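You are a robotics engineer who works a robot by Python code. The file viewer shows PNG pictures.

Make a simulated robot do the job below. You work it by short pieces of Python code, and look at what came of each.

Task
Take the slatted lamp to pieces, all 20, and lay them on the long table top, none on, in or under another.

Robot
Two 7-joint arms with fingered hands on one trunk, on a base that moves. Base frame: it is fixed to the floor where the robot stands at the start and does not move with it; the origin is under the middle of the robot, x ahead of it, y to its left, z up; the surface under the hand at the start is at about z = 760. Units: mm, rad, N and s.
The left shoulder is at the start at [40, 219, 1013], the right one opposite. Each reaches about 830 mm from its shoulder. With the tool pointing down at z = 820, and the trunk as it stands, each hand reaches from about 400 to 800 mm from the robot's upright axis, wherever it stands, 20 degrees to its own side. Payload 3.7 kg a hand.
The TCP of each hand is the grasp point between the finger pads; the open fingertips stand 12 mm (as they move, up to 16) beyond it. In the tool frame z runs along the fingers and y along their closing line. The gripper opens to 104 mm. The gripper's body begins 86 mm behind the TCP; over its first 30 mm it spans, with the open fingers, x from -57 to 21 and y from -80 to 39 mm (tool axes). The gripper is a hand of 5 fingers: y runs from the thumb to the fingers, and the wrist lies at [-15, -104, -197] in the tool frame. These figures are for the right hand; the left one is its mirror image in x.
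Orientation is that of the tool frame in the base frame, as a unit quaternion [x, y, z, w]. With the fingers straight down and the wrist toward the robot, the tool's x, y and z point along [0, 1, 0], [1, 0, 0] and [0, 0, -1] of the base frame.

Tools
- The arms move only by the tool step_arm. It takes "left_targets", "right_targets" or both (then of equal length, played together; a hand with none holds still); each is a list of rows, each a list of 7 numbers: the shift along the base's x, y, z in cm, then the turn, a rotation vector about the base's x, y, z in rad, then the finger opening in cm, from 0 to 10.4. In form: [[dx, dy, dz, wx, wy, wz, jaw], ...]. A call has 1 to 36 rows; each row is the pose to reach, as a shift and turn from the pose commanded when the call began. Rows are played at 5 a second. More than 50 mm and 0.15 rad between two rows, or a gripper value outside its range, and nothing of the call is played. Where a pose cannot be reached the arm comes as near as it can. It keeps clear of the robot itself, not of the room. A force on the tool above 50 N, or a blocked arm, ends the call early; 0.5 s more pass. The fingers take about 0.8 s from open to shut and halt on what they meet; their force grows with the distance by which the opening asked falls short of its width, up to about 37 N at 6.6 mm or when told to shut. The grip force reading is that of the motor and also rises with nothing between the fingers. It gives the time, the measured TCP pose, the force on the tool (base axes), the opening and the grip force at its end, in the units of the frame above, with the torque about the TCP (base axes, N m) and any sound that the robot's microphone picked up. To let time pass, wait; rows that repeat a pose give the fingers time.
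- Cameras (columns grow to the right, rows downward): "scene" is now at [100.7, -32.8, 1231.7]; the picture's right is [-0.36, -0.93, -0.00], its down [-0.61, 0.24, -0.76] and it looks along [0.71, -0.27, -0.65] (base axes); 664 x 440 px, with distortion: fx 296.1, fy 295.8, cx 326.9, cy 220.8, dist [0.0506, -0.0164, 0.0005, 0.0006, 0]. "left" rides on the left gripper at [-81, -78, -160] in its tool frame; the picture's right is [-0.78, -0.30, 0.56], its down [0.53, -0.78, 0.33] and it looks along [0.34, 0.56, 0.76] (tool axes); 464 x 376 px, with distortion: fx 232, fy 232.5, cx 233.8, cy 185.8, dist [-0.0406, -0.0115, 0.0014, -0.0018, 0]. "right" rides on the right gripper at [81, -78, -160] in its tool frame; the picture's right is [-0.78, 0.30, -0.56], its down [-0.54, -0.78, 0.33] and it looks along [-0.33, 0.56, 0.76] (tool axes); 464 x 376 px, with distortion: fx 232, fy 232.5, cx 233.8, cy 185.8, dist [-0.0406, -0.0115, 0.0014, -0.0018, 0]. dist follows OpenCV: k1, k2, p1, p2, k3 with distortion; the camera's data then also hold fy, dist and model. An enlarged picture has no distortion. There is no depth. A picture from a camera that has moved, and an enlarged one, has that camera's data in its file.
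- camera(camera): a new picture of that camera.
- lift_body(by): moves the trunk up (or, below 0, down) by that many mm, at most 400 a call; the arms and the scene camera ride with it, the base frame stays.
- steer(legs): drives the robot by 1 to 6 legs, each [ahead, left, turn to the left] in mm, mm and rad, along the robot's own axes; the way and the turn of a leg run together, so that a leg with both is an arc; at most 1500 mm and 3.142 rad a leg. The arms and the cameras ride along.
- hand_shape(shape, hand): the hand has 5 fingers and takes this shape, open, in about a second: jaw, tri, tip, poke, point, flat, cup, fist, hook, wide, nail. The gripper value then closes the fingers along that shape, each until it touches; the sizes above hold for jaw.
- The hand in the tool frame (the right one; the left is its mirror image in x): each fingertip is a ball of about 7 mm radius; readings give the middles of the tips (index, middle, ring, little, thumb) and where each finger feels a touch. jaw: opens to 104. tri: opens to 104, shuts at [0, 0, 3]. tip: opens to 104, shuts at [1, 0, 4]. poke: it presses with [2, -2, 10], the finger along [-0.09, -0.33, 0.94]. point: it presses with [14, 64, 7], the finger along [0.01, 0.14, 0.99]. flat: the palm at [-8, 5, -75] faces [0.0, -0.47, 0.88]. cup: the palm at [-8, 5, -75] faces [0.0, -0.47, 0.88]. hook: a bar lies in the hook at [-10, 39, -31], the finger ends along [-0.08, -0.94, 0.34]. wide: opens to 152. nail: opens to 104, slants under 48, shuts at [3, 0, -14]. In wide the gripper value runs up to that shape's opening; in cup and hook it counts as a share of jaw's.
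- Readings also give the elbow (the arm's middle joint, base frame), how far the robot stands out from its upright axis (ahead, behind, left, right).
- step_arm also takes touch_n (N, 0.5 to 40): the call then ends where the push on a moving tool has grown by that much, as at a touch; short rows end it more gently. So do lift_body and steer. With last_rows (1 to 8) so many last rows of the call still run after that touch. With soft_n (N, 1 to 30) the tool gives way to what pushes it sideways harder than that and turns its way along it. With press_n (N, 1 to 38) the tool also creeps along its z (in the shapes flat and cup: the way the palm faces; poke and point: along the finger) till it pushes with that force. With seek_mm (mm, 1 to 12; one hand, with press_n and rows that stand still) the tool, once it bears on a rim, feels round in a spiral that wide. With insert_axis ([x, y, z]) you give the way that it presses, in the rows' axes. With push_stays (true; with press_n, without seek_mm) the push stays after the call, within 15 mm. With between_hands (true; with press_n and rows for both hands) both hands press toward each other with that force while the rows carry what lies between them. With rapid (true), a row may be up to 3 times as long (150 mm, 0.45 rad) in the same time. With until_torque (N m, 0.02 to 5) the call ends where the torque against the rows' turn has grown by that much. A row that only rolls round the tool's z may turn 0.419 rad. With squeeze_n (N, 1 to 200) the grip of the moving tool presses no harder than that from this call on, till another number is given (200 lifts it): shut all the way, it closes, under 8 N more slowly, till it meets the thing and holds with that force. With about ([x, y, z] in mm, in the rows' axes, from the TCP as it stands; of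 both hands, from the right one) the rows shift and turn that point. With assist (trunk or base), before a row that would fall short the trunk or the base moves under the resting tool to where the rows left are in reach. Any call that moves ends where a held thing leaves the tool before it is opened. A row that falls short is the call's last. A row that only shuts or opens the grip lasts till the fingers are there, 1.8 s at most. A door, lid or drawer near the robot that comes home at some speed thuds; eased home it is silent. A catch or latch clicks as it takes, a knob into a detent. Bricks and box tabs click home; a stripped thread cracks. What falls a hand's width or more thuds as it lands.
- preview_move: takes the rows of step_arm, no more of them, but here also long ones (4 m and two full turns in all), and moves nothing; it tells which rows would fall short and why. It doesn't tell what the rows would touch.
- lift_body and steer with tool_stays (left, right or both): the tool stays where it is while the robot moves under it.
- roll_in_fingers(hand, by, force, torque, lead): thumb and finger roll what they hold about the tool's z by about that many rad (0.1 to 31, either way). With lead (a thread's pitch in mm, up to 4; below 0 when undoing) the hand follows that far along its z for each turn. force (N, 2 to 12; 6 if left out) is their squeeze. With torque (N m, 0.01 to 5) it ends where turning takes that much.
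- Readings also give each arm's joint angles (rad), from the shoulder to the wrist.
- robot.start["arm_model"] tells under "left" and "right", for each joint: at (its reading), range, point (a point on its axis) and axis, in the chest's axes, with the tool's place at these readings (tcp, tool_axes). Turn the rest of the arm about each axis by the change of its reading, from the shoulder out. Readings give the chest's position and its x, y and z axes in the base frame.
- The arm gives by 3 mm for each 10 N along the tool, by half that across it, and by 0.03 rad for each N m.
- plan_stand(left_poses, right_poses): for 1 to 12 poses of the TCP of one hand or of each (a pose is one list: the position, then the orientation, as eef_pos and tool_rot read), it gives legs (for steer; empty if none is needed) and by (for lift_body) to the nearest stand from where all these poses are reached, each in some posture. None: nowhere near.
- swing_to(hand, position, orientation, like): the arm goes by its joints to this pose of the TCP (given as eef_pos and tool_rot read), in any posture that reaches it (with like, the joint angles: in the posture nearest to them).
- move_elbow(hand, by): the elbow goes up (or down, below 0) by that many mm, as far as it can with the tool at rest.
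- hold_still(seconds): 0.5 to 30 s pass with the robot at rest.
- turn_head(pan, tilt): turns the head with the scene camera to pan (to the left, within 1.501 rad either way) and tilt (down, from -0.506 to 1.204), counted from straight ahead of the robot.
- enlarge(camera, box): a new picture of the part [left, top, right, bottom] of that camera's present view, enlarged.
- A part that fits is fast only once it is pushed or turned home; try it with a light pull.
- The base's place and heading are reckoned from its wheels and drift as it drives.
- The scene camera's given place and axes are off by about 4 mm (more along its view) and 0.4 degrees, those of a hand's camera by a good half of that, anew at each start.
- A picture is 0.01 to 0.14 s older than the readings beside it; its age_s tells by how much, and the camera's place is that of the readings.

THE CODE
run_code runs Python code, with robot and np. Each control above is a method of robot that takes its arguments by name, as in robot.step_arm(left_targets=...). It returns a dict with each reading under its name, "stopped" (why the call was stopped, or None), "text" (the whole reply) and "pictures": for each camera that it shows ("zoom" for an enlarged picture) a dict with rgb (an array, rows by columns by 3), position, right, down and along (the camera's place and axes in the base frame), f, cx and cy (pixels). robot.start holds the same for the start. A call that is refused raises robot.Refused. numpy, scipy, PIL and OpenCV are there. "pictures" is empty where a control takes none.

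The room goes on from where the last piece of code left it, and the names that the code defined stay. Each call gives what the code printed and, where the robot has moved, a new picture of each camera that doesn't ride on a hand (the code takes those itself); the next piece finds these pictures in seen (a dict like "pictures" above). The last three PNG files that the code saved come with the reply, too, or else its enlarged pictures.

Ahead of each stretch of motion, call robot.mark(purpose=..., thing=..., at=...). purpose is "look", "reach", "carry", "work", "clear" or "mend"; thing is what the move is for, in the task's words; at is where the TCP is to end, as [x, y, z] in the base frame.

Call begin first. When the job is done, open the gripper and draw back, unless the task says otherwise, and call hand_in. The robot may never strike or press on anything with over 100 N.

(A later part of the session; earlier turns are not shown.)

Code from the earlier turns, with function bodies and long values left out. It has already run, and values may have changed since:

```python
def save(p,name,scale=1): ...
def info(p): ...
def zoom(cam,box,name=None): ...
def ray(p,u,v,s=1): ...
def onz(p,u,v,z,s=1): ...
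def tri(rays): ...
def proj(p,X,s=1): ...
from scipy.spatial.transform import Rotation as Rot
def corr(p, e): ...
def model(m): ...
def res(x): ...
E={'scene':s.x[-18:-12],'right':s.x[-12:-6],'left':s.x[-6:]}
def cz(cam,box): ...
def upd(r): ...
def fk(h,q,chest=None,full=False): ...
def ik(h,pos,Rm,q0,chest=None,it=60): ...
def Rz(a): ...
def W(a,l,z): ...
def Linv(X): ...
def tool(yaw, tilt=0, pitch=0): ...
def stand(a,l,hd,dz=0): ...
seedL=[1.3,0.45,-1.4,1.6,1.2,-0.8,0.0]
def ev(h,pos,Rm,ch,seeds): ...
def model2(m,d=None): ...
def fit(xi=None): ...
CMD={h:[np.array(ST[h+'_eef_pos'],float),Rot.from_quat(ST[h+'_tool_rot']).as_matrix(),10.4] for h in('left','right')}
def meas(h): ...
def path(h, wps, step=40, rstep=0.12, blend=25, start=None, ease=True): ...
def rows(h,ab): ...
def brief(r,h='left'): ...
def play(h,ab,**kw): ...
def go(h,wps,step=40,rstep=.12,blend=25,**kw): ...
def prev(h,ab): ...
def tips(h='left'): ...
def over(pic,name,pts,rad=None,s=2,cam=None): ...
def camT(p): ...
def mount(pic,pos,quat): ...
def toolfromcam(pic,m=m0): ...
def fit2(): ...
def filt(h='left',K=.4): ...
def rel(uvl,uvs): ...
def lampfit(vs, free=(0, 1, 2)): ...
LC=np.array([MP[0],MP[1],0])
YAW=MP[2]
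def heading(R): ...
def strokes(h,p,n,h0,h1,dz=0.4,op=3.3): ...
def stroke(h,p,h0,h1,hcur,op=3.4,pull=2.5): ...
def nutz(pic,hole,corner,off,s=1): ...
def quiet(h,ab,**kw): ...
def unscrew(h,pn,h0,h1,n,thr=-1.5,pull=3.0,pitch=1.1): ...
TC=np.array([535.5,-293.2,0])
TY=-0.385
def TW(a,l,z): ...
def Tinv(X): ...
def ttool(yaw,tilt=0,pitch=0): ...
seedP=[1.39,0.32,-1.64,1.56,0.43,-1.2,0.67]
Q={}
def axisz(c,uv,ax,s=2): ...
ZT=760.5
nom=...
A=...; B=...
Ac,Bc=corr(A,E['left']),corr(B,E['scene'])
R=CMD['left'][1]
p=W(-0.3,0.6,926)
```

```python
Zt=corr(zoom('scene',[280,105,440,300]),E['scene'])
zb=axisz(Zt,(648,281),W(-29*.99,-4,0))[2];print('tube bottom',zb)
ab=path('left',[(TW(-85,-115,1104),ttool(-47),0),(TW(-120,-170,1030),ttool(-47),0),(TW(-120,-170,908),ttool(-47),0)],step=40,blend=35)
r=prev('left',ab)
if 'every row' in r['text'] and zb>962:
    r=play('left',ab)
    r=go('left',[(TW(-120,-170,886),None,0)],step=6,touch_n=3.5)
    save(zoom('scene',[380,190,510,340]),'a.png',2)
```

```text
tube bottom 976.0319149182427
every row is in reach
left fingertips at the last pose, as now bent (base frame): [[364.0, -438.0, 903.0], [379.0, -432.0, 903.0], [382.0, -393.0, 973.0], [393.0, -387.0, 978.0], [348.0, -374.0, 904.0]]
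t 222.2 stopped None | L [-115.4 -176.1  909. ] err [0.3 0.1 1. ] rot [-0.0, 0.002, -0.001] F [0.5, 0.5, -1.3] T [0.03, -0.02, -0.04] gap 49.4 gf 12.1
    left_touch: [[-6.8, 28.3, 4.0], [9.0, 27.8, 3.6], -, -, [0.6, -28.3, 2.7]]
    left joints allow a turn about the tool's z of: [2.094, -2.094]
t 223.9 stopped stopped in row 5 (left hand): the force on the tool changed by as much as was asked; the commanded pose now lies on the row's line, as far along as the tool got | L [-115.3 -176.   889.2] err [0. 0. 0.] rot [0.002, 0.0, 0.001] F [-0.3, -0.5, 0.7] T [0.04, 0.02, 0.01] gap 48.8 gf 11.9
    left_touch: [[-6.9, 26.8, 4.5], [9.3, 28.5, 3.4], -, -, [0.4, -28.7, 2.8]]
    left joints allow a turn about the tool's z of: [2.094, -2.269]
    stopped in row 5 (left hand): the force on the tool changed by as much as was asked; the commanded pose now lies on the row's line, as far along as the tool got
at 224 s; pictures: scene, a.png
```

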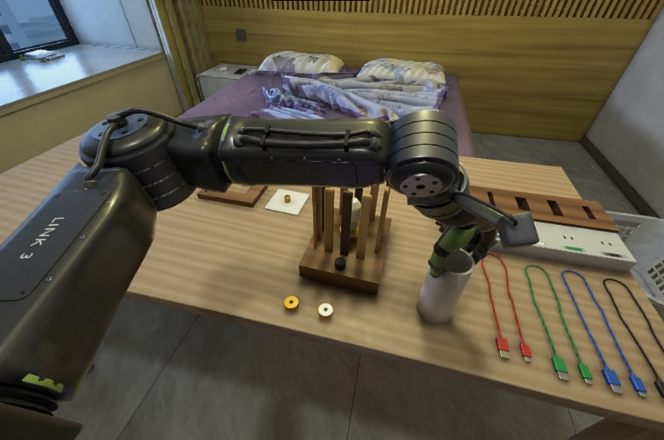

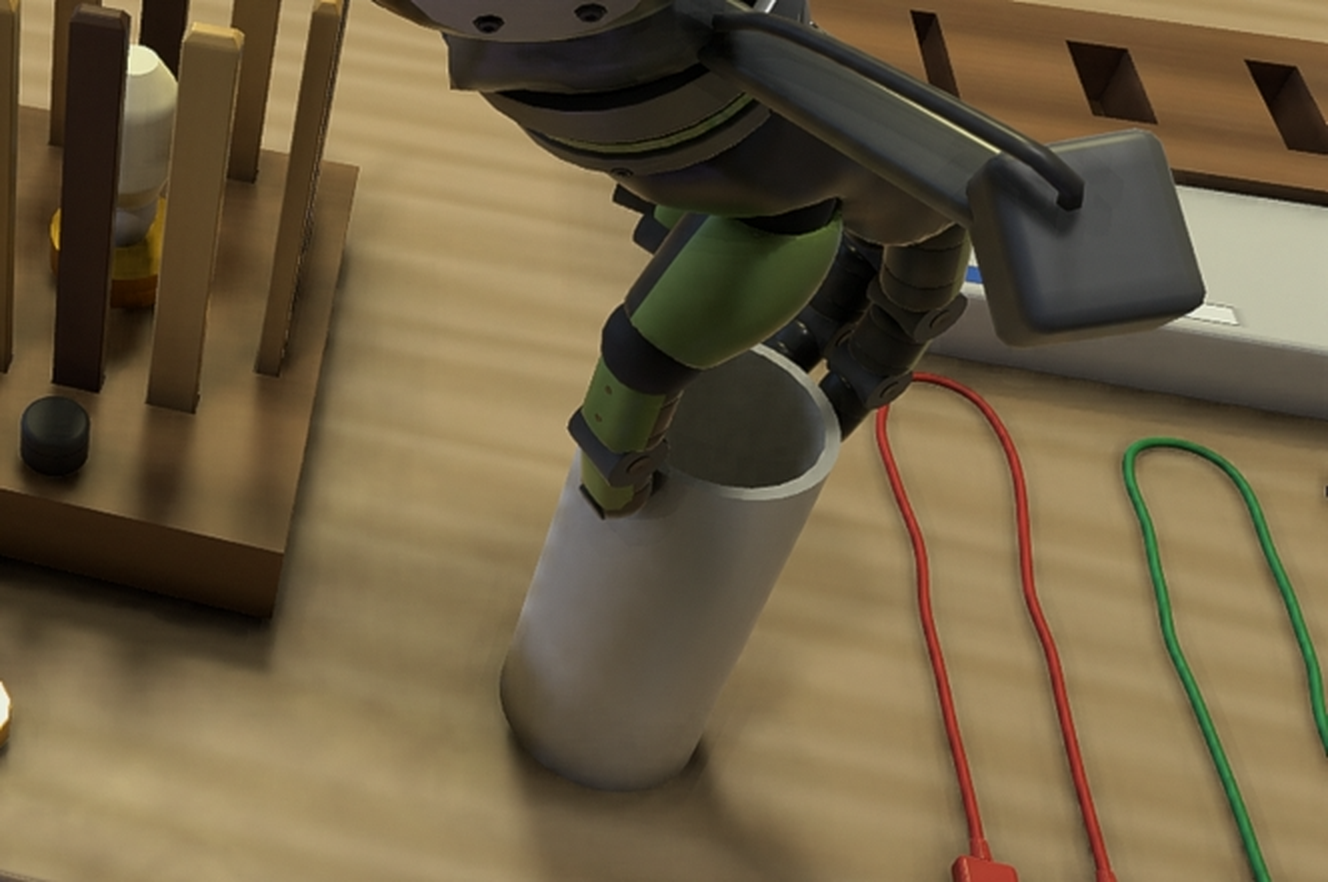

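```python
NF={'left':1,'right':1}
def play(h,ab,show=True,**kw):
    r=upd(robot.step_arm(**{h+'_targets':rows(h,ab)},**kw))
    if r['stopped']:
        p_,R_=meas(h);CMD[h]=[p_,ab[-1][1] if Rot.from_matrix(R_@ab[-1][1].T).magnitude()<.02 else R_,ab[-1][2]];NF[h]=1
    else: CMD[h]=[np.array(ab[-1][0],float),ab[-1][1],ab[-1][2]]
    if show or r['stopped']: brief(r,h)
    if not r['stopped'] and np.linalg.norm(r[h+'_contact_force'])<2.2 and np.linalg.norm(meas(h)[0]-CMD[h][0])<5:
        NF[h]+=1;filt(h,1/min(NF[h],8))
    return r
HS=np.array([(0,17,3,8),(-2,24,-12,9),(-5,32,-32,10),(-10,25,-70,14),(0,-17,3,9),(0,-27,-14,10),(-3,-36,-45,13),(-5,-40,-75,20),(9,3,-35,9),(9,28,-30,9),(26,2,-42,9),(26,26,-34,9),(38,0,-50,9),(44,20,-44,9),(9,-4,-52,8),(15,0,-95,35),(35,0,-90,25),(15,-40,-130,40),(-80,-78,-160,30),(15,-104,-197,50)],float)
standing=set(nom)
def boxd(P,c,hs):
    q=np.abs(P-c)-hs;return np.linalg.norm(np.maximum(q,0),axis=1)+np.minimum(q.max(1),0)
def cyld(P,c,r,z1):
    q=np.stack([np.linalg.norm(P[:,:2]-c[:2],axis=1)-r,P[:,2]-z1],1);return np.linalg.norm(np.maximum(q,0),axis=1)+np.minimum(q.max(1),0)
def obst(Pw,skip=(),base=True):
    P=(Pw-LC)@Rz(YAW);D={}
    for k in standing-set(skip): D[k]=boxd(P,np.array([*nom[k],870]),np.array([4,8,76.5]) if k[0] in 'FB' else np.array([8,4,76.5]))
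    D['rod1']=cyld(P,np.array([-60.3,60.3]),2.5,966);D['rod2']=cyld(P,np.array([60.3,-60.3]),2.5,966)
    D['bulb']=cyld(P,np.zeros(2),18,892);D['sock']=cyld(P,np.zeros(2),26,816);D['sw']=cyld(P,np.array([-93.6,0]),10,811)
    D['tube']=cyld(P,Linv(TW(-120,-170,0)),30,897)
    if base: D['base']=boxd(P,np.array([-17.6,0,778]),np.array([95,77,16.5]))
    D['frame']=boxd((Pw-TC)@Rz(TY),np.array([150,342,768]),np.array([80,80,8]));D['lid']=cyld(P,Linv(TW(115,188,0)),10,782)
    return D
PHI,TH,LS=26,37,152
PIN=np.array([-.5,0,3.])
def clear(ab,held=None,skip=(),dslat=None):
    out={}
    for i,(p_,R_,j) in enumerate(ab):
        for k,v in obst(HS[:,:3]@R_.T+p_,skip).items():
            m=(v-HS[:,3]).min()
            if m<out.get('h:'+k,(1e9,))[0]: out['h:'+k]=(round(float(m)),i)
        if held:
            d=R_@np.array([-np.sin(np.radians(PHI)),0,np.cos(np.radians(PHI))])
            S_=p_+R_@PIN+np.outer(np.linspace(0,LS,20),d)
            for k,v in obst(S_,skip).items():
                m=v.min()-8
                if m<out.get('s:'+k,(1e9,))[0]: out['s:'+k]=(round(float(m)),i)
    return {k:v for k,v in out.items() if v[0]<22}
def gpose(k,dz=0):
    R_=tool(0 if k[0] in 'FB' else -90,PHI);n=R_@np.array([np.cos(np.radians(PHI)),0,np.sin(np.radians(PHI))])
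    return W(*nom[k],935+dz)-1.3*n-R_@PIN,R_
for k in nom: print(k,clear([(*gpose(k),2.4)],skip=(k,)))
for ps in (0,15,30):
    print(ps,[[round(float(ev('left',TW(a,l,771),ttool(ps,-TH),None,[seedP,seedL])[0]),2) for a in (28,-12,-52,-92,-132,-172)] for l in (262,448)])
```

```text
F1 {'h:F2': (16, 0), 'h:L1': (17, 0)}
F2 {'h:F3': (16, 0), 'h:F1': (19, 0)}
F3 {'h:F2': (19, 0), 'h:R2': (17, 0), 'h:R1': (6, 0)}
B1 {'h:B2': (16, 0), 'h:L3': (16, 0)}
B2 {'h:B3': (16, 0), 'h:B1': (19, 0)}
B3 {'h:B2': (19, 0), 'h:R2': (20, 0), 'h:R3': (6, 0), 'h:rod2': (9, 0)}
L1 {'h:F2': (17, 0), 'h:L2': (19, 0), 'h:F1': (6, 0), 'h:rod1': (9, 0)}
L2 {'h:L3': (19, 0), 'h:L1': (16, 0)}
L3 {'h:L2': (16, 0), 'h:B1': (17, 0)}
R1 {'h:F3': (6, 0), 'h:F2': (20, 0), 'h:R2': (19, 0)}
R2 {'h:R3': (19, 0), 'h:R1': (16, 0)}
R3 {'h:R2': (16, 0), 'h:B3': (16, 0)}
0 [[1.05, 1.0, 0.93, 0.79, 0.66, 0.54], [-0.11, 0.24, 0.7, 0.63, 0.32, 0.2]]
15 [[1.07, 0.9, 0.75, 0.61, 0.48, 0.37], [0.57, 0.86, 0.69, 0.43, 0.32, 0.39]]
30 [[0.89, 0.73, 0.59, 0.45, 0.33, 0.22], [0.97, 0.97, 0.84, 0.7, 0.65, 0.7]]
at 224 s; pictures: none, as the robot has not moved
```

```python
robot.mark(purpose='clear',thing='white tube of the lamp',at=TW(-120,-170,935).tolist())
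p=CMD['left'][0].copy();R=CMD['left'][1]
r=play('left',[(p+[0,0,.5],R,6.8),(p+[0,0,8],R,7.6),(p+[0,0,35],R,8.0)])
g,Rg=gpose('L3')
robot.mark(purpose='reach',thing='slat 1 (left row)',at=g.tolist())
ab=path('left',[(TW(-115,-150,1010),ttool(-52,4),9),(W(-10,20,1030),tool(-78,18),10.4)],step=44,blend=35);print(clear(ab))
r=play('left',ab)
r=upd(robot.hand_shape(shape='tip',hand='left'))
ab=path('left',[(g+[0,0,65],Rg,4.5),(g+[0,0,30],Rg,2.4)],step=25);r=play('left',ab);print(r['left_fingertips'],r['left_joint angles'])
A=zoom('left',[190,160,310,290]);B=zoom('scene',[290,125,380,200]);save(A,'a.png',2);save(B,'b.png',2)
```

```text
t 225.6 stopped None | L [-117.2 -175.3  925.1] err [-1.4  1.4  0.9] rot [0.0, 0.0, 0.001] F [-0.5, 0.1, 0.5] T [-0.04, 0.01, 0.01] gap 82.2 gf 0.1
    left joints allow a turn about the tool's z of: [2.094, -2.094]
{}
t 227.7 stopped None | L [ -11.    20.4 1029.7] err [-0.7  0.8 -0.3] rot [0.002, -0.001, -0.001] F [-0.1, 0.0, -0.2] T [-0.01, 0.03, -0.03] gap 97.7 gf 0.0
    left joints allow a turn about the tool's z of: [1.047, -3.665]
t 230.2 stopped None | L [ 31.2  59.9 966.7] err [ 1.  -0.6 -1.2] rot [0.007, 0.001, 0.001] F [0.1, 0.1, 0.0] T [-0.02, 0.01, 0.01] gap 30.9 gf 4.8
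    left joints allow a turn about the tool's z of: [1.92, -3.84]
[[-0.2, 22.1, 3.8], [8.9, -3.6, -47.3], [24.5, -7.9, -55.0], [36.1, -7.9, -61.9], [-0.4, -26.0, 3.7]] [1.609, 0.649, -1.162, 1.311, 1.782, -1.286, -1.077]
at 230 s; pictures: scene, a.png, b.png
```

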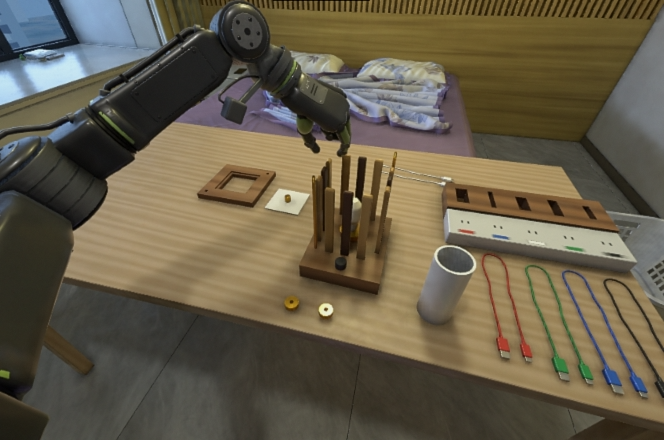

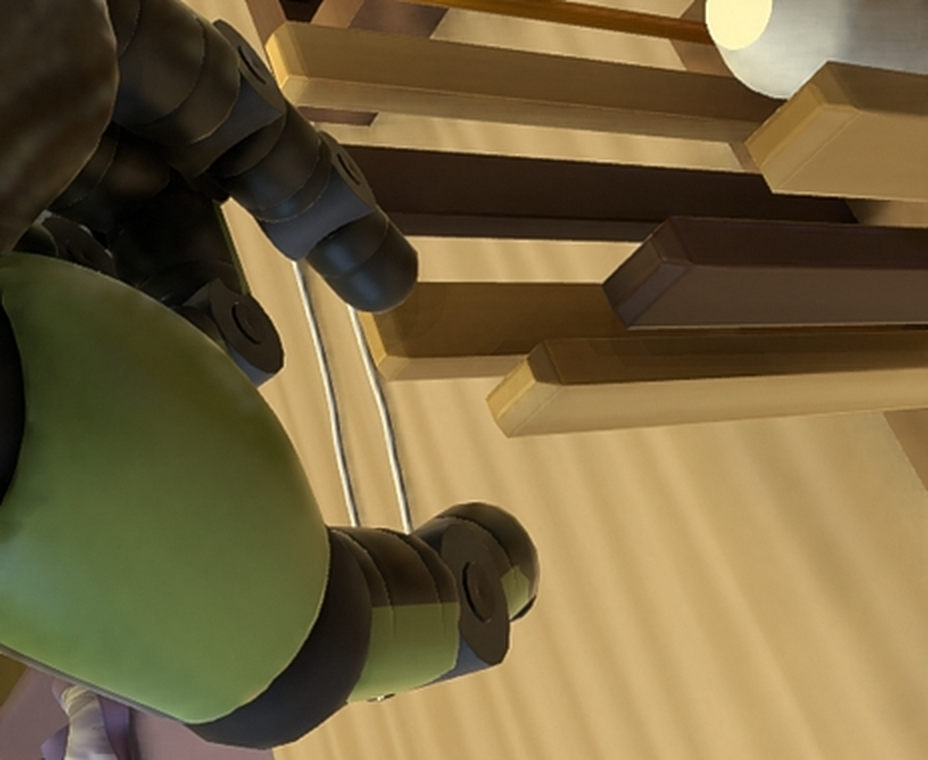

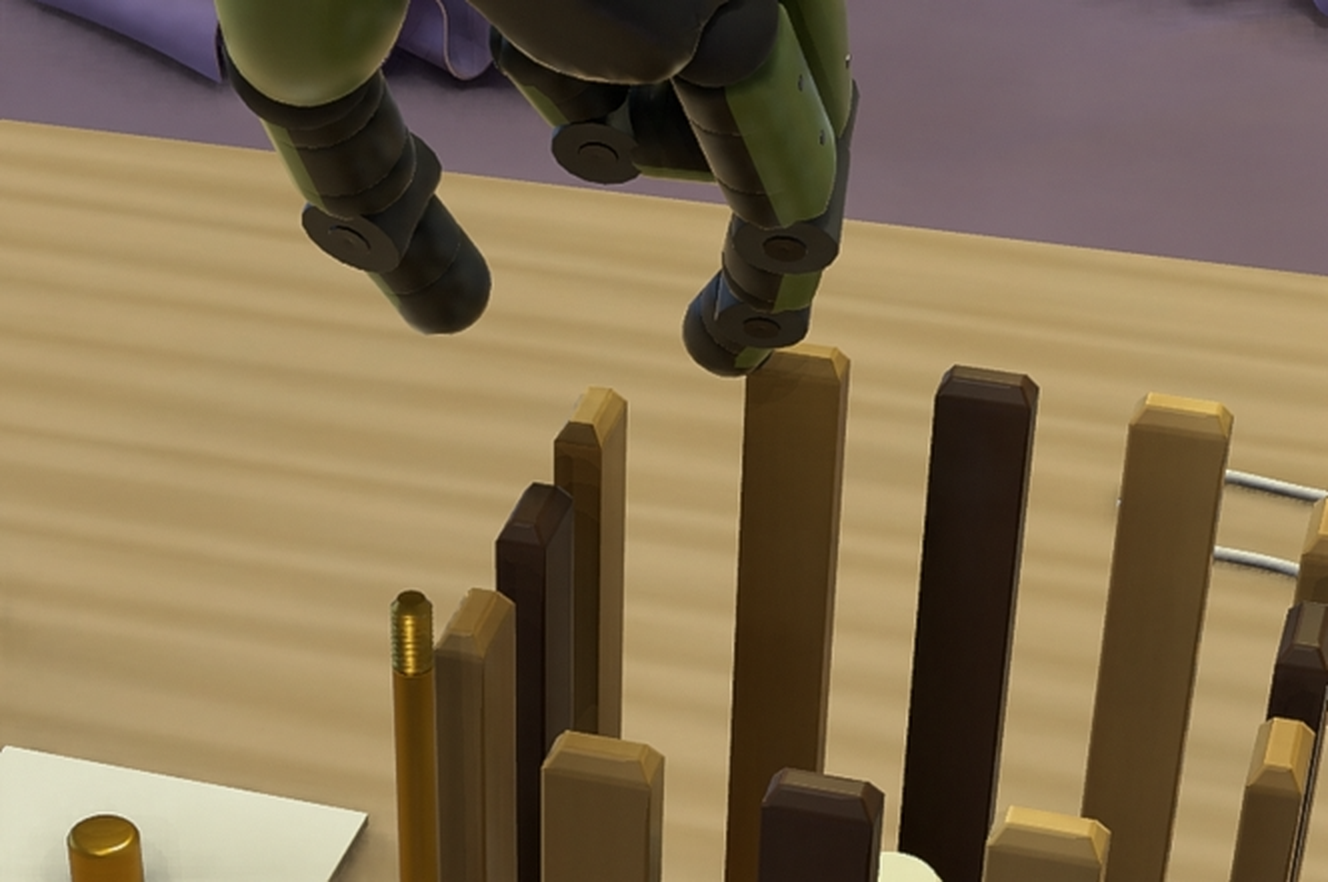

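```python
Ac,Bc=corr(A,E['left']),corr(B,E['scene']);R=CMD['left'][1]
for n,a,b in [('idx',(374,268),(731,331)),('thumb',(485,556),(441,286)),('L3',(510,382),(593,405)),('L2',(630,265),(535,503)),('L1',(783,118),(476,611))]:
    X,e=rel(a,b);Q[n]=X;print(n,Linv(X),np.array(e))
print(Linv((Q['idx']+Q['thumb'])/2),Linv(CMD['left'][0]+R@PIN),Linv(toolfromcam(A)[0]+R@PIN))
for n,a in [('L3',(510,382)),('L2',(630,265)),('L1',(783,118))]:
    o,d=ray(Ac,*a,2);o=Linv(o);d=Rz(-YAW)@d;print(n,o+d*(60-o[1])/d[1],o+d*(946.5-o[2])/d[2])
```

```text
idx [ 32.5  36.4 963.2] [0. 0.]
thumb [ 31.4  84.2 963.9] [0.6 0.6]
L3 [ 30.7  58.4 947.5] [0.1 0.1]
L2 [ -1.1  58.7 947.7] [0.1 0.1]
L1 [-32.6  58.7 947.2] [0.1 0.1]
[ 31.9  60.3 963.6] [ 31.2  60.  964.7] [ 30.9  59.9 964.7]
L3 [ 27.7  60.  950.1] [ 31.7  57.8 946.5]
L2 [ -2.9  60.  949.9] [ -0.   58.  946.5]
L1 [-34.   60.  949.4] [-32.2  58.3 946.5]
at 230 s; pictures: none, as the robot has not moved
```

```python
LC=W(-1.0,-1.0,0)
nom={k:(np.sign(a)*(59.7 if abs(a)>50 else 31.8),np.sign(l)*(59.7 if abs(l)>50 else 31.8)) for k,(a,l) in nom.items()}
def gpose(k,dz=0):
    R_=tool(0 if k[0] in 'FB' else -90,PHI);n=R_@np.array([np.cos(np.radians(PHI)),0,np.sin(np.radians(PHI))])
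    return W(*nom[k],936+dz)-1.3*n-R_@PIN,R_
g,Rg=gpose('L3')
r=play('left',[(g+[0,0,20],Rg,2.4),(g+[0,0,7],Rg,2.3),(g,Rg,2.0),(g,Rg,0)],squeeze_n=12)
save(zoom('left',[205,175,305,275]),'a.png',2)
robot.mark(purpose='carry',thing='slat 1 (left row)',at=TW(28,262,773).tolist())
r=play('left',[(g+[0,0,z],Rg,0) for z in (5,14,26)],touch_n=6)
A=zoom('left',[205,175,305,275]);B=zoom('scene',[270,125,390,270]);save(A,'b.png',2);save(B,'c.png',2)
```

```text
t 232.1 stopped None | L [ 28.7  59.  937.7] err [-1.2 -0.3 -1.2] rot [0.007, 0.003, 0.005] F [-0.7, -0.1, -0.2] T [-0.02, -0.01, -0.01] gap 12.1 gf 11.7
    left_touch: [[-0.9, 4.4, 3.4], -, -, -, [-1.0, -4.4, 1.7]]
    left joints allow a turn about the tool's z of: [2.094, -3.665]
t 233.5 stopped None | L [ 29.3  59.7 964.3] err [-0.3  0.1 -0.6] rot [0.007, 0.003, 0.005] F [0.2, 0.4, 0.1] T [0.03, 0.0, -0.01] gap 10.4 gf 11.7
    left_touch: [[-1.2, 3.6, 2.8], -, -, -, [-1.1, -4.3, 1.4]]
    left joints allow a turn about the tool's z of: [1.92, -3.665]
at 234 s; pictures: scene, a.png, b.png, c.png
```

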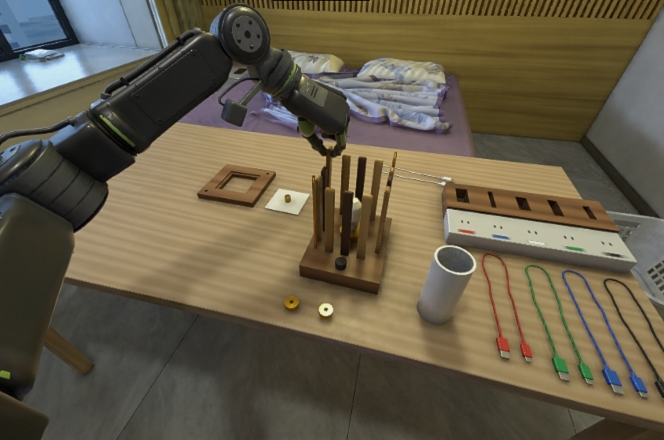

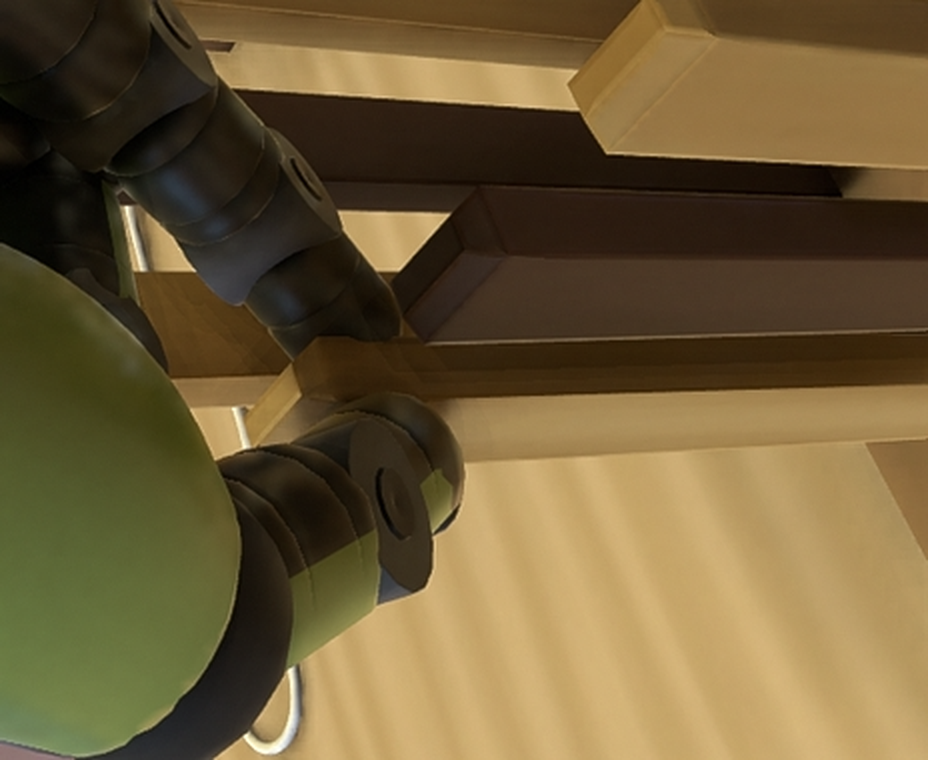

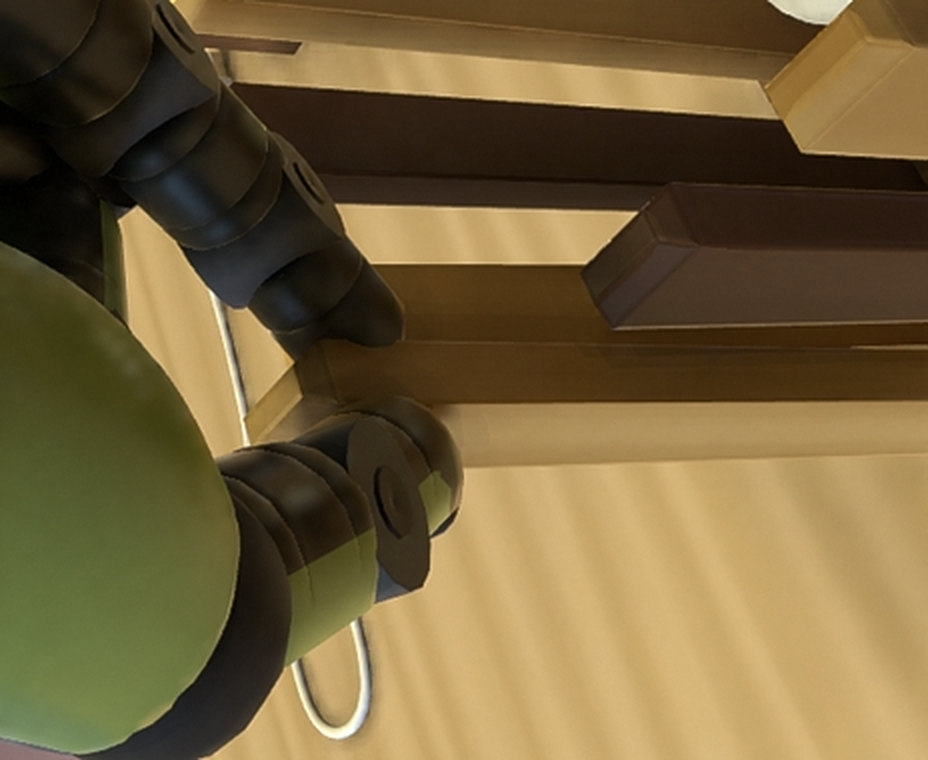

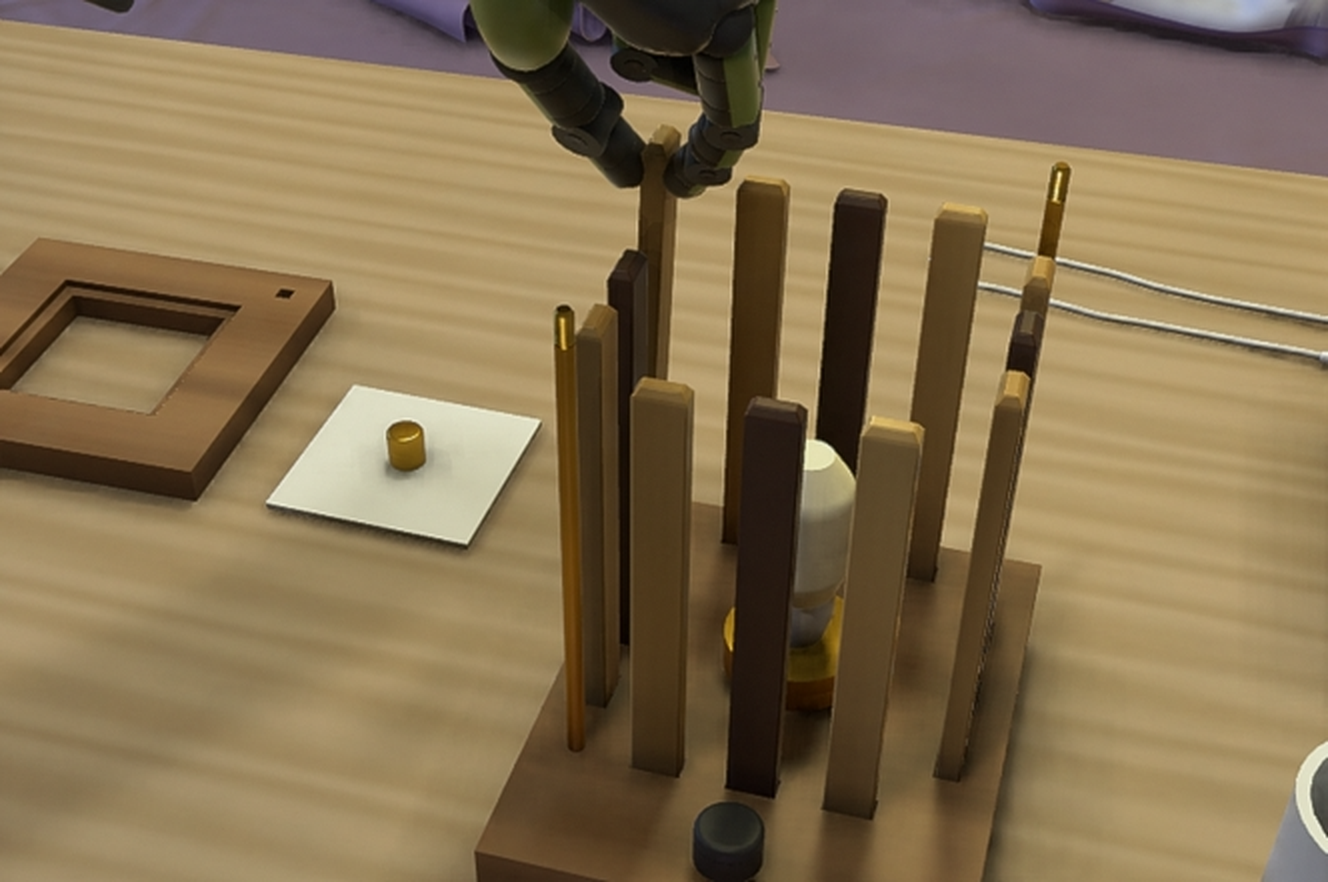

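```python
L5=robot.camera(camera='left')['pictures']['left'];save(L5,'a.png',2)
A5=zoom('left',[310,175,410,265]);save(A5,'b.png',2)
```

```text
at 234 s; pictures: a.png, b.png
```

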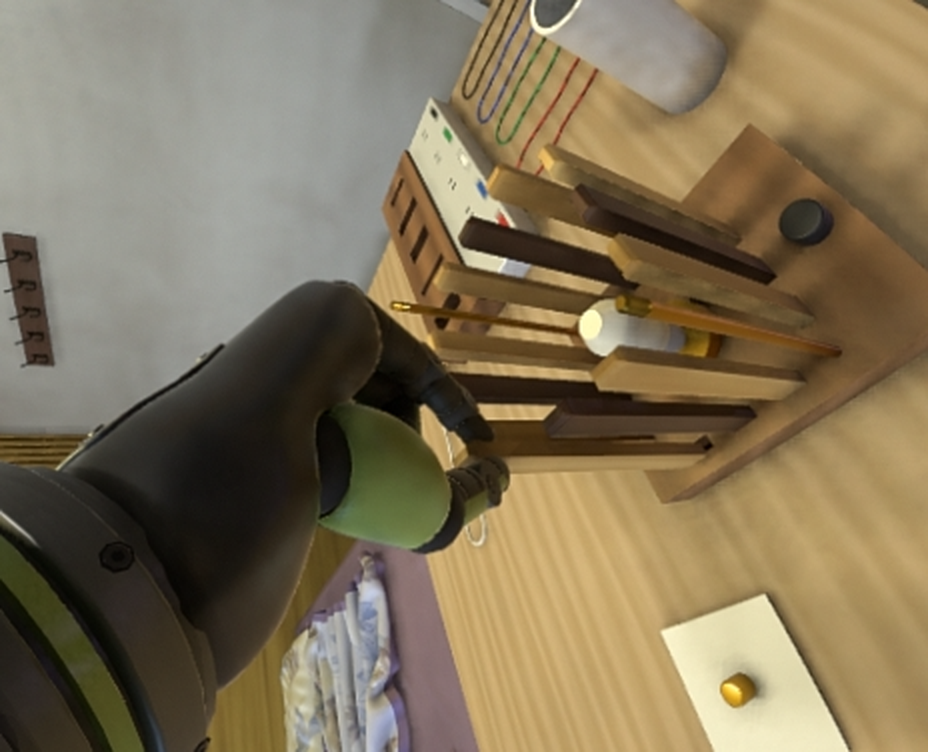

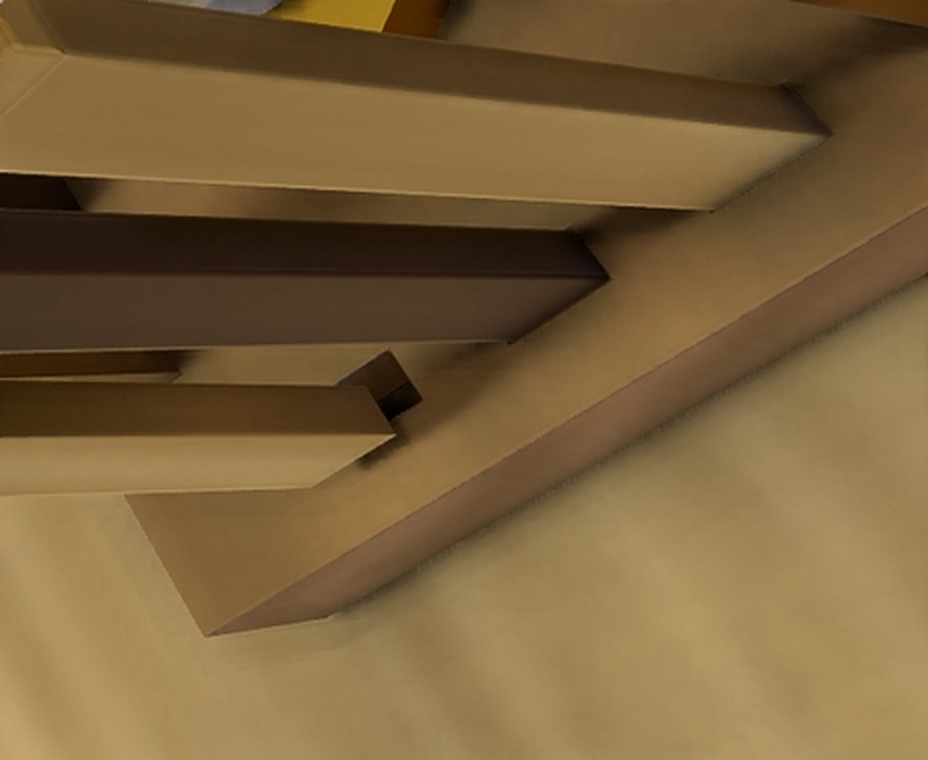

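```python
c=corr(A5,E['left'])
print('slot',Linv(onz(c,423,398,794.5,2)),Linv(onz(c,389,349,794.5,2)))
for uv in [(396,434),(367,386)]:
    o,d=ray(c,*uv,2);o=Linv(o);d=Rz(-YAW)@d
    a0=Linv(onz(c,423,398,794.5,2))[0];print(o+d*(a0-o[0])/d[0])
def PP(pin,ps,tl,j=0,fr=ttool):
    R_=fr(ps,tl);return (np.array(pin)-R_@PIN,R_,j)
def lay_geo(a,l,ps):
    u=Rz(TY+np.radians(ps-90))@np.array([1.,0,0]);fin=TW(a,l,ZT+10.8);end=fin+u*LS
    def arc(el):
        e=np.radians(el);q=end-u*(LS*np.cos(e)-8*np.sin(e));q[2]=ZT+LS*np.sin(e)+8*np.cos(e);return q
    return arc,fin,u
def carry(k,a,l,ps,start):
    arc,fin,u=lay_geo(a,l,ps);el=90-PHI-TH;top=arc(el);ga,gl=nom[k];dy=np.degrees(YAW-TY)
    if k[0]=='L':
        w=[PP(W(ga,gl+8,980),-88+dy,PHI),PP(W((2*ga+a)/3,140,980),-62,PHI),PP((W(ga,140,980)+top+[0,0,30])/2+TW(0,25,0)-TW(0,0,0)+[0,0,15],-28,-6)]
    elif k[0]=='R':
        w=[PP(W(ga,gl,1010),-90+dy,PHI),PP(W(ga,gl+18,1070),-84,PHI),PP(W(ga*.8,40,1072),-62,PHI),PP(W(ga*.5,150,1040),-36,14),PP((W(0,170,1030)+top+[0,0,30])/2+TW(0,20,0)-TW(0,0,0),-14,-14)]
    elif k[0]=='F':
        w=[PP(W(ga-6,gl,992),dy,PHI),PP(W(-112,gl+20,995),0,PHI),PP(W(-112,130,990),3,PHI-8),PP((W(-112,130,990)+top+[0,0,30])/2+[0,0,25],ps*.6,-12)]
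    else:
        w=[PP(W(ga,gl+6,985),dy,PHI),PP(W(ga,135,990),2,PHI-4),PP((W(ga,135,990)+top+[0,0,30])/2+[0,0,25],ps*.6,-10)]
    w+=[PP(top+[0,0,32],ps,-TH),PP(top+[0,0,10],ps,-TH)]
    ab=path('left',w,step=42,rstep=.135,blend=25,start=start)
    dn=[PP(arc(e),ps,-TH) for e in (el,el*.74,el*.47,el*.22)]+[PP(fin+[0,0,1.5],ps,-TH),PP(fin,ps,-TH)]
    return ab,dn
ab,dn=carry('L3',28,262,0,None);print(len(ab),clear(ab+dn,held=True,skip=('L3',)));_=prev('left',ab+dn)
```

```text
slot [ 24.7  62.8 794.5] [ 24.7  54.3 794.5]
[ 24.7  68.3 807.5]
[ 24.7  60.4 806.7]
17 {'h:frame': (9, 22), 's:L2': (16, 0), 's:base': (20, 15)}
every row is in reach
left fingertips at the last pose, as now bent (base frame): [[668.0, -65.0, 772.0], [675.0, -20.0, 814.0], [679.0, -3.0, 810.0], [683.0, 9.0, 807.0], [652.0, -57.0, 772.0]]
at 234 s; pictures: scene
```

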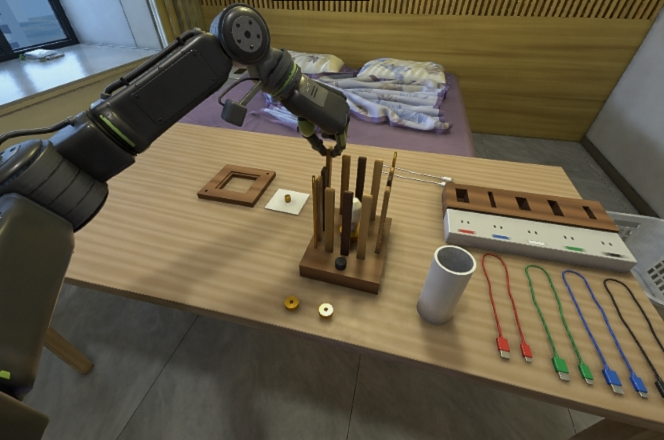

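```python
LS=154.5;standing.discard('L3')
ab,dn=carry('L3',22,264,0,None)
r=play('left',ab)
L5=robot.camera(camera='left')['pictures']['left'];B=zoom('scene',[150,150,330,290]);save(L5,'a.png',2);save(B,'b.png',2)
d=CMD['left'][1]@np.array([-np.sin(np.radians(PHI)),0,np.cos(np.radians(PHI))]);pin=CMD['left'][0]+CMD['left'][1]@PIN
print(proj(corr(L5,E['left']),pin+d*LS,2),proj(corr(B,E['scene']),pin+d*LS,2))
```

```text
t 237.9 stopped None | L [ 16.4 244.8 849.3] err [ 1.5 -0.4 -0.6] rot [0.001, 0.003, -0.0] F [-0.6, 0.6, 0.2] T [0.0, -0.02, 0.0] gap 10.3 gf 12.4
    left_touch: [[-0.2, 3.4, 3.0], -, -, -, [-1.1, -3.7, 2.2]]
    left joints allow a turn about the tool's z of: [1.047, -2.094]
[[696.3 448.6]] [[1084.7  474.8]]
at 238 s; pictures: scene, a.png, b.png
```

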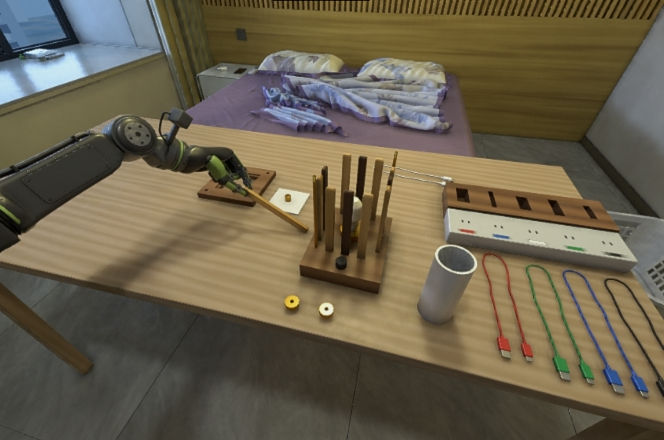

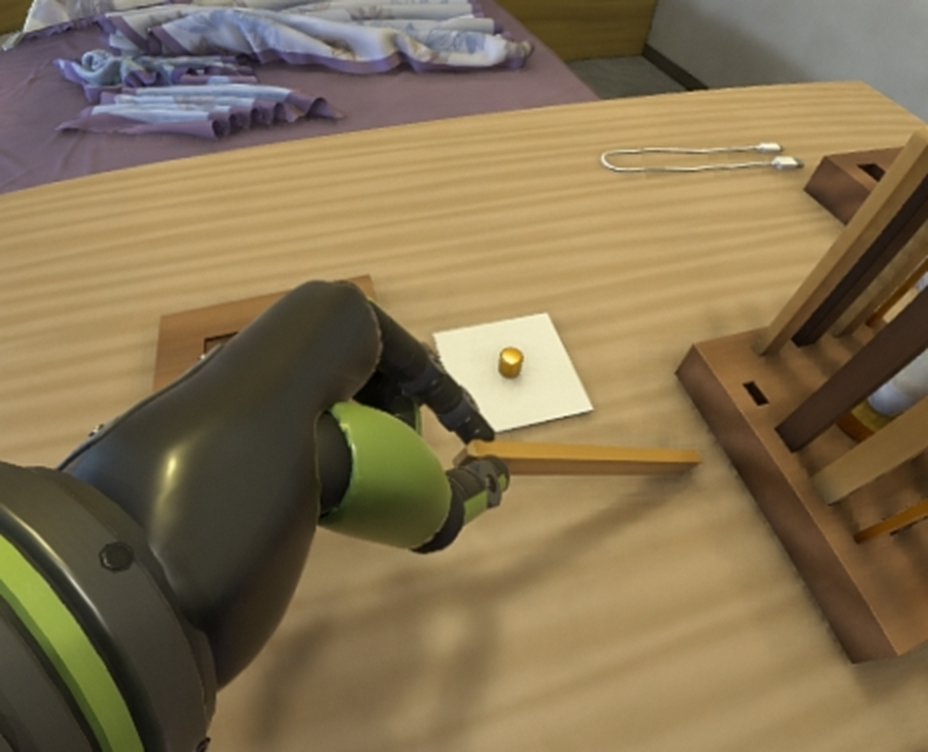

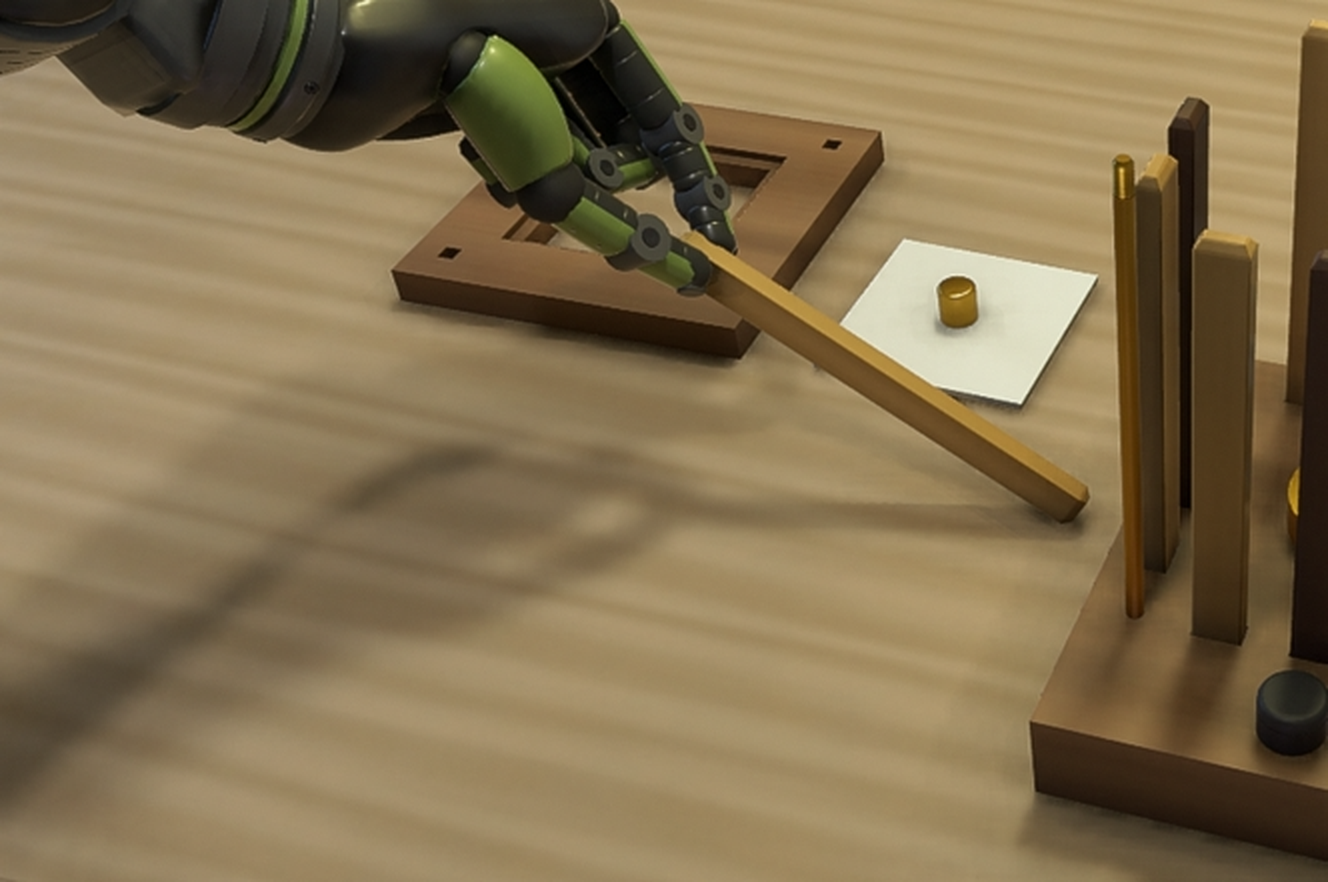

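```python
r=play('left',dn[:-1])
save(zoom('left',[205,160,385,290]),'a.png',2);save(zoom('scene',[170,170,330,270]),'b.png',2)
```

```text
t 239.3 stopped None | L [ 14.8 265.2 775.1] err [ 0.5 -0.1  0.2] rot [-0.003, 0.005, -0.002] F [0.1, 0.6, 0.2] T [-0.04, 0.03, 0.0] gap 10.4 gf 12.3
    left_touch: [[-1.2, 4.2, 3.1], -, -, -, [-1.1, -3.8, 1.8]]
    left joints allow a turn about the tool's z of: [0.873, -1.92]
at 239 s; pictures: scene, a.png, b.png
```

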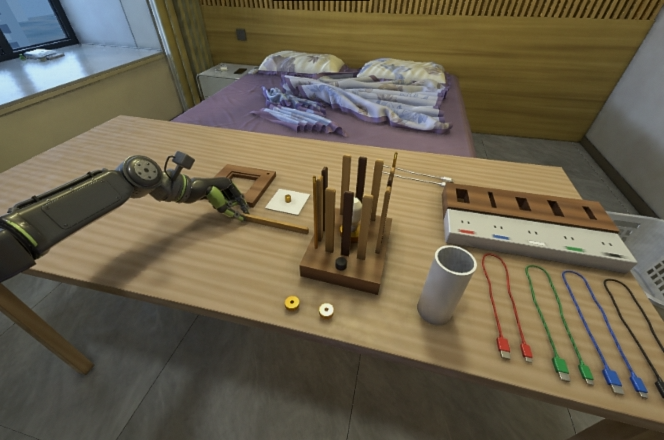

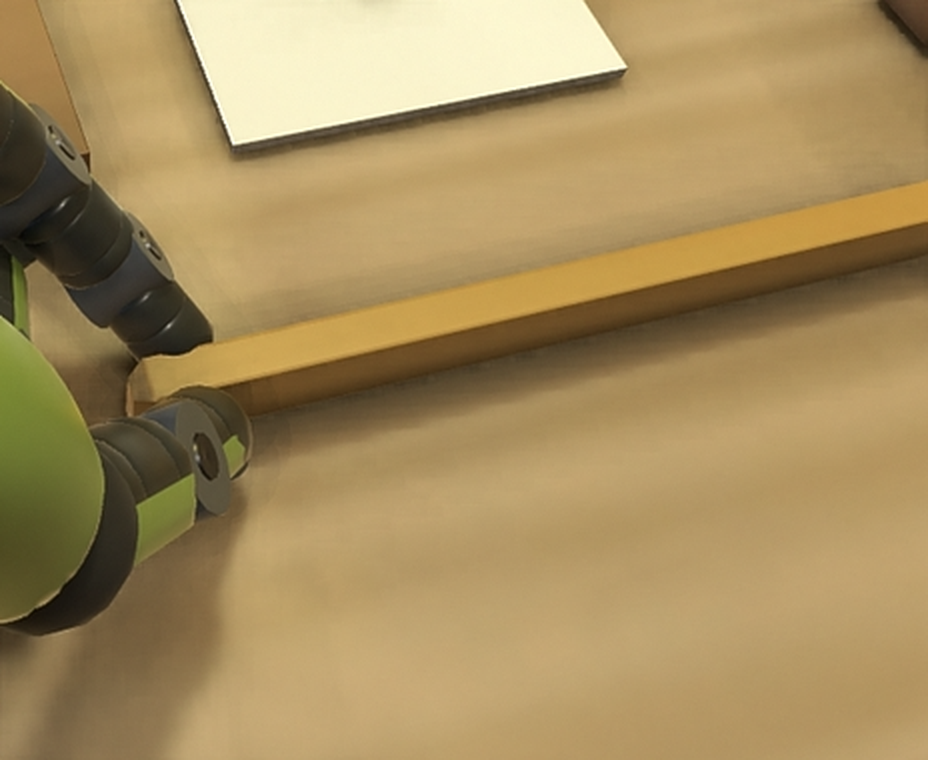

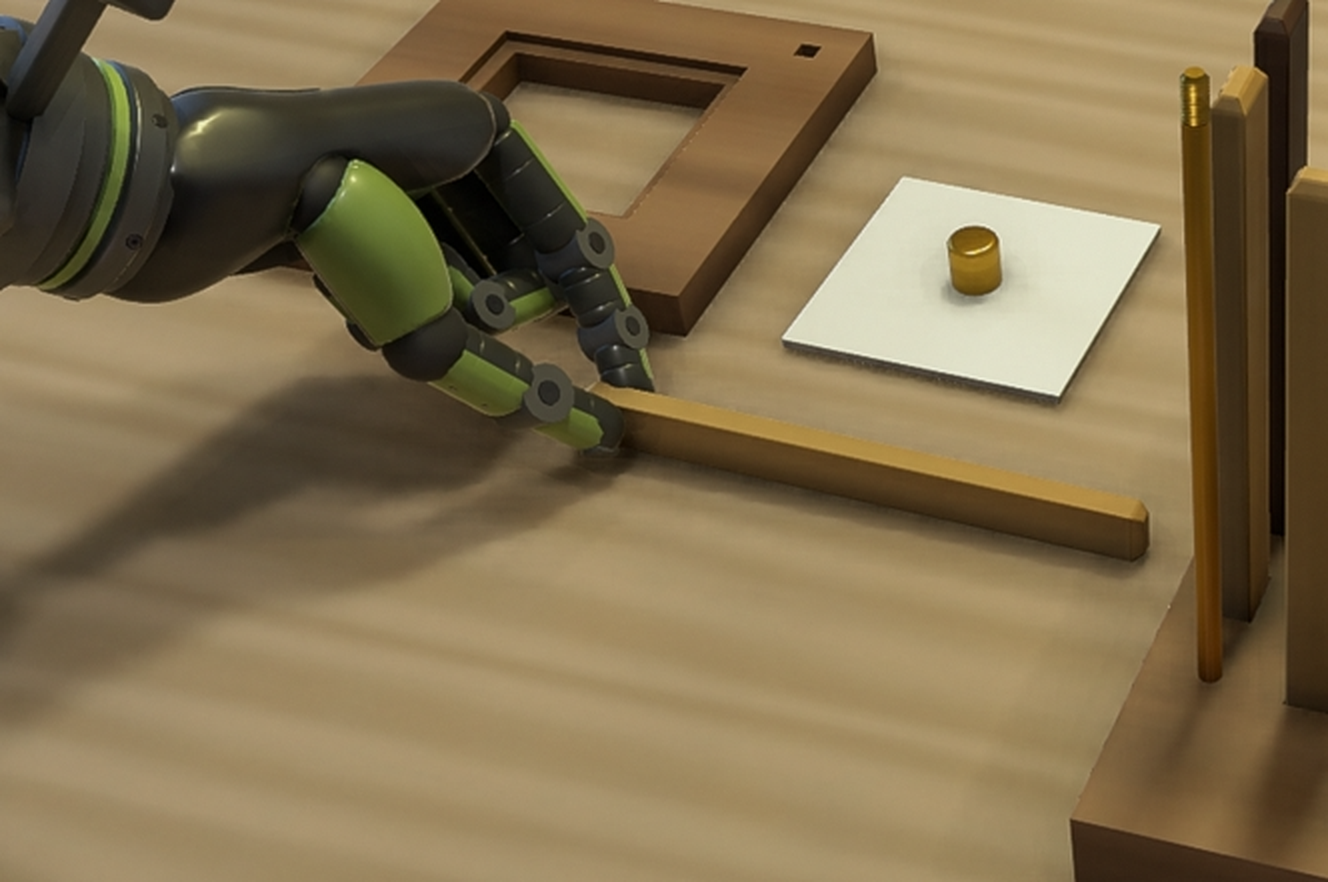

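```python
pf,Rf,_=dn[-1]
r=play('left',[(pf-[0,0,.6],Rf,0)])
def reach(k,pf,Rf,a,l,ps):
    g,Rg=gpose(k);pin=pf+Rf@PIN;gp=g+Rg@PIN;dy=np.degrees(YAW-TY);pg=(0 if k[0] in 'FB' else -90)+dy
    rel_=[(pf,Rf,2.0),(pf+[0,0,8],Rf,2.3),(pf+[0,0,30],Rf,2.4)]
    e=W(nom[k][0],max(nom[k][1]+30,110),1008)
    w=[PP(pin*.72+e*.28+[0,0,60],ps+(pg-ps)*.25,-TH+(PHI+TH)*.25,2.4),PP(e,ps+(pg-ps)*.7,-TH+(PHI+TH)*.7,2.4),PP(gp+[0,0,62],pg,PHI,2.4),PP(gp+[0,0,26],pg,PHI,2.4)]
    ab=path('left',w,step=44,rstep=.14,blend=25,start=list(rel_[-1]))
    return rel_,ab,[(g+[0,0,15],Rg,2.3),(g+[0,0,5],Rg,2.2),(g,Rg,2.0),(g,Rg,0)]
rl,ab,gr=reach('L2',pf-[0,0,.6],Rf,22,264,0);print(len(ab),clear(rl+ab),clear(gr,skip=('L2',)))
robot.mark(purpose='clear',thing='slat 1 (left row)',at=rl[-1][0].tolist())
r=play('left',rl)
robot.mark(purpose='reach',thing='slat 2 (left row)',at=gr[-1][0].tolist())
r=play('left',ab)
A=zoom('left',[190,160,310,290]);B=zoom('scene',[220,125,380,260]);save(A,'a.png',2);save(B,'b.png',2)
o,d=proj(corr(A,E['left']),W(*nom['L2'],947.3),2)[0];print(o,d)
```

```text
t 239.8 stopped None | L [ 15.1 265.  772.2] err [ 0.7 -0.4 -0.6] rot [-0.003, 0.005, -0.002] F [-0.4, 0.1, 0.2] T [-0.01, 0.03, -0.06] gap 10.5 gf 12.6
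    left_touch: [[-1.1, 4.0, 3.5], -, -, -, [-1.1, -4.2, 2.3]]
    left joints allow a turn about the tool's z of: [0.873, -1.92]
16 {'h:L2': (11, 18), 'h:frame': (15, 0)} {'h:L1': (16, 3)}
t 241.5 stopped None | L [ 13.3 263.9 803.6] err [-1.4 -0.7  0.8] rot [0.001, 0.003, -0.0] F [0.3, 0.1, -0.8] T [0.03, 0.0, 0.03] gap 23.9 gf 0.0
    left joints allow a turn about the tool's z of: [0.873, -1.92]
t 245.2 stopped None | L [ -1.4  59.  964.3] err [ 0.4 -1.  -0.6] rot [0.001, -0.004, 0.002] F [0.1, 0.7, -0.5] T [-0.01, 0.01, -0.02] gap 24.0 gf 0.1
    left joints allow a turn about the tool's z of: [2.269, -3.491]
497.10519931521645 396.1270306478582
at 245 s; pictures: scene, a.png, b.png
```

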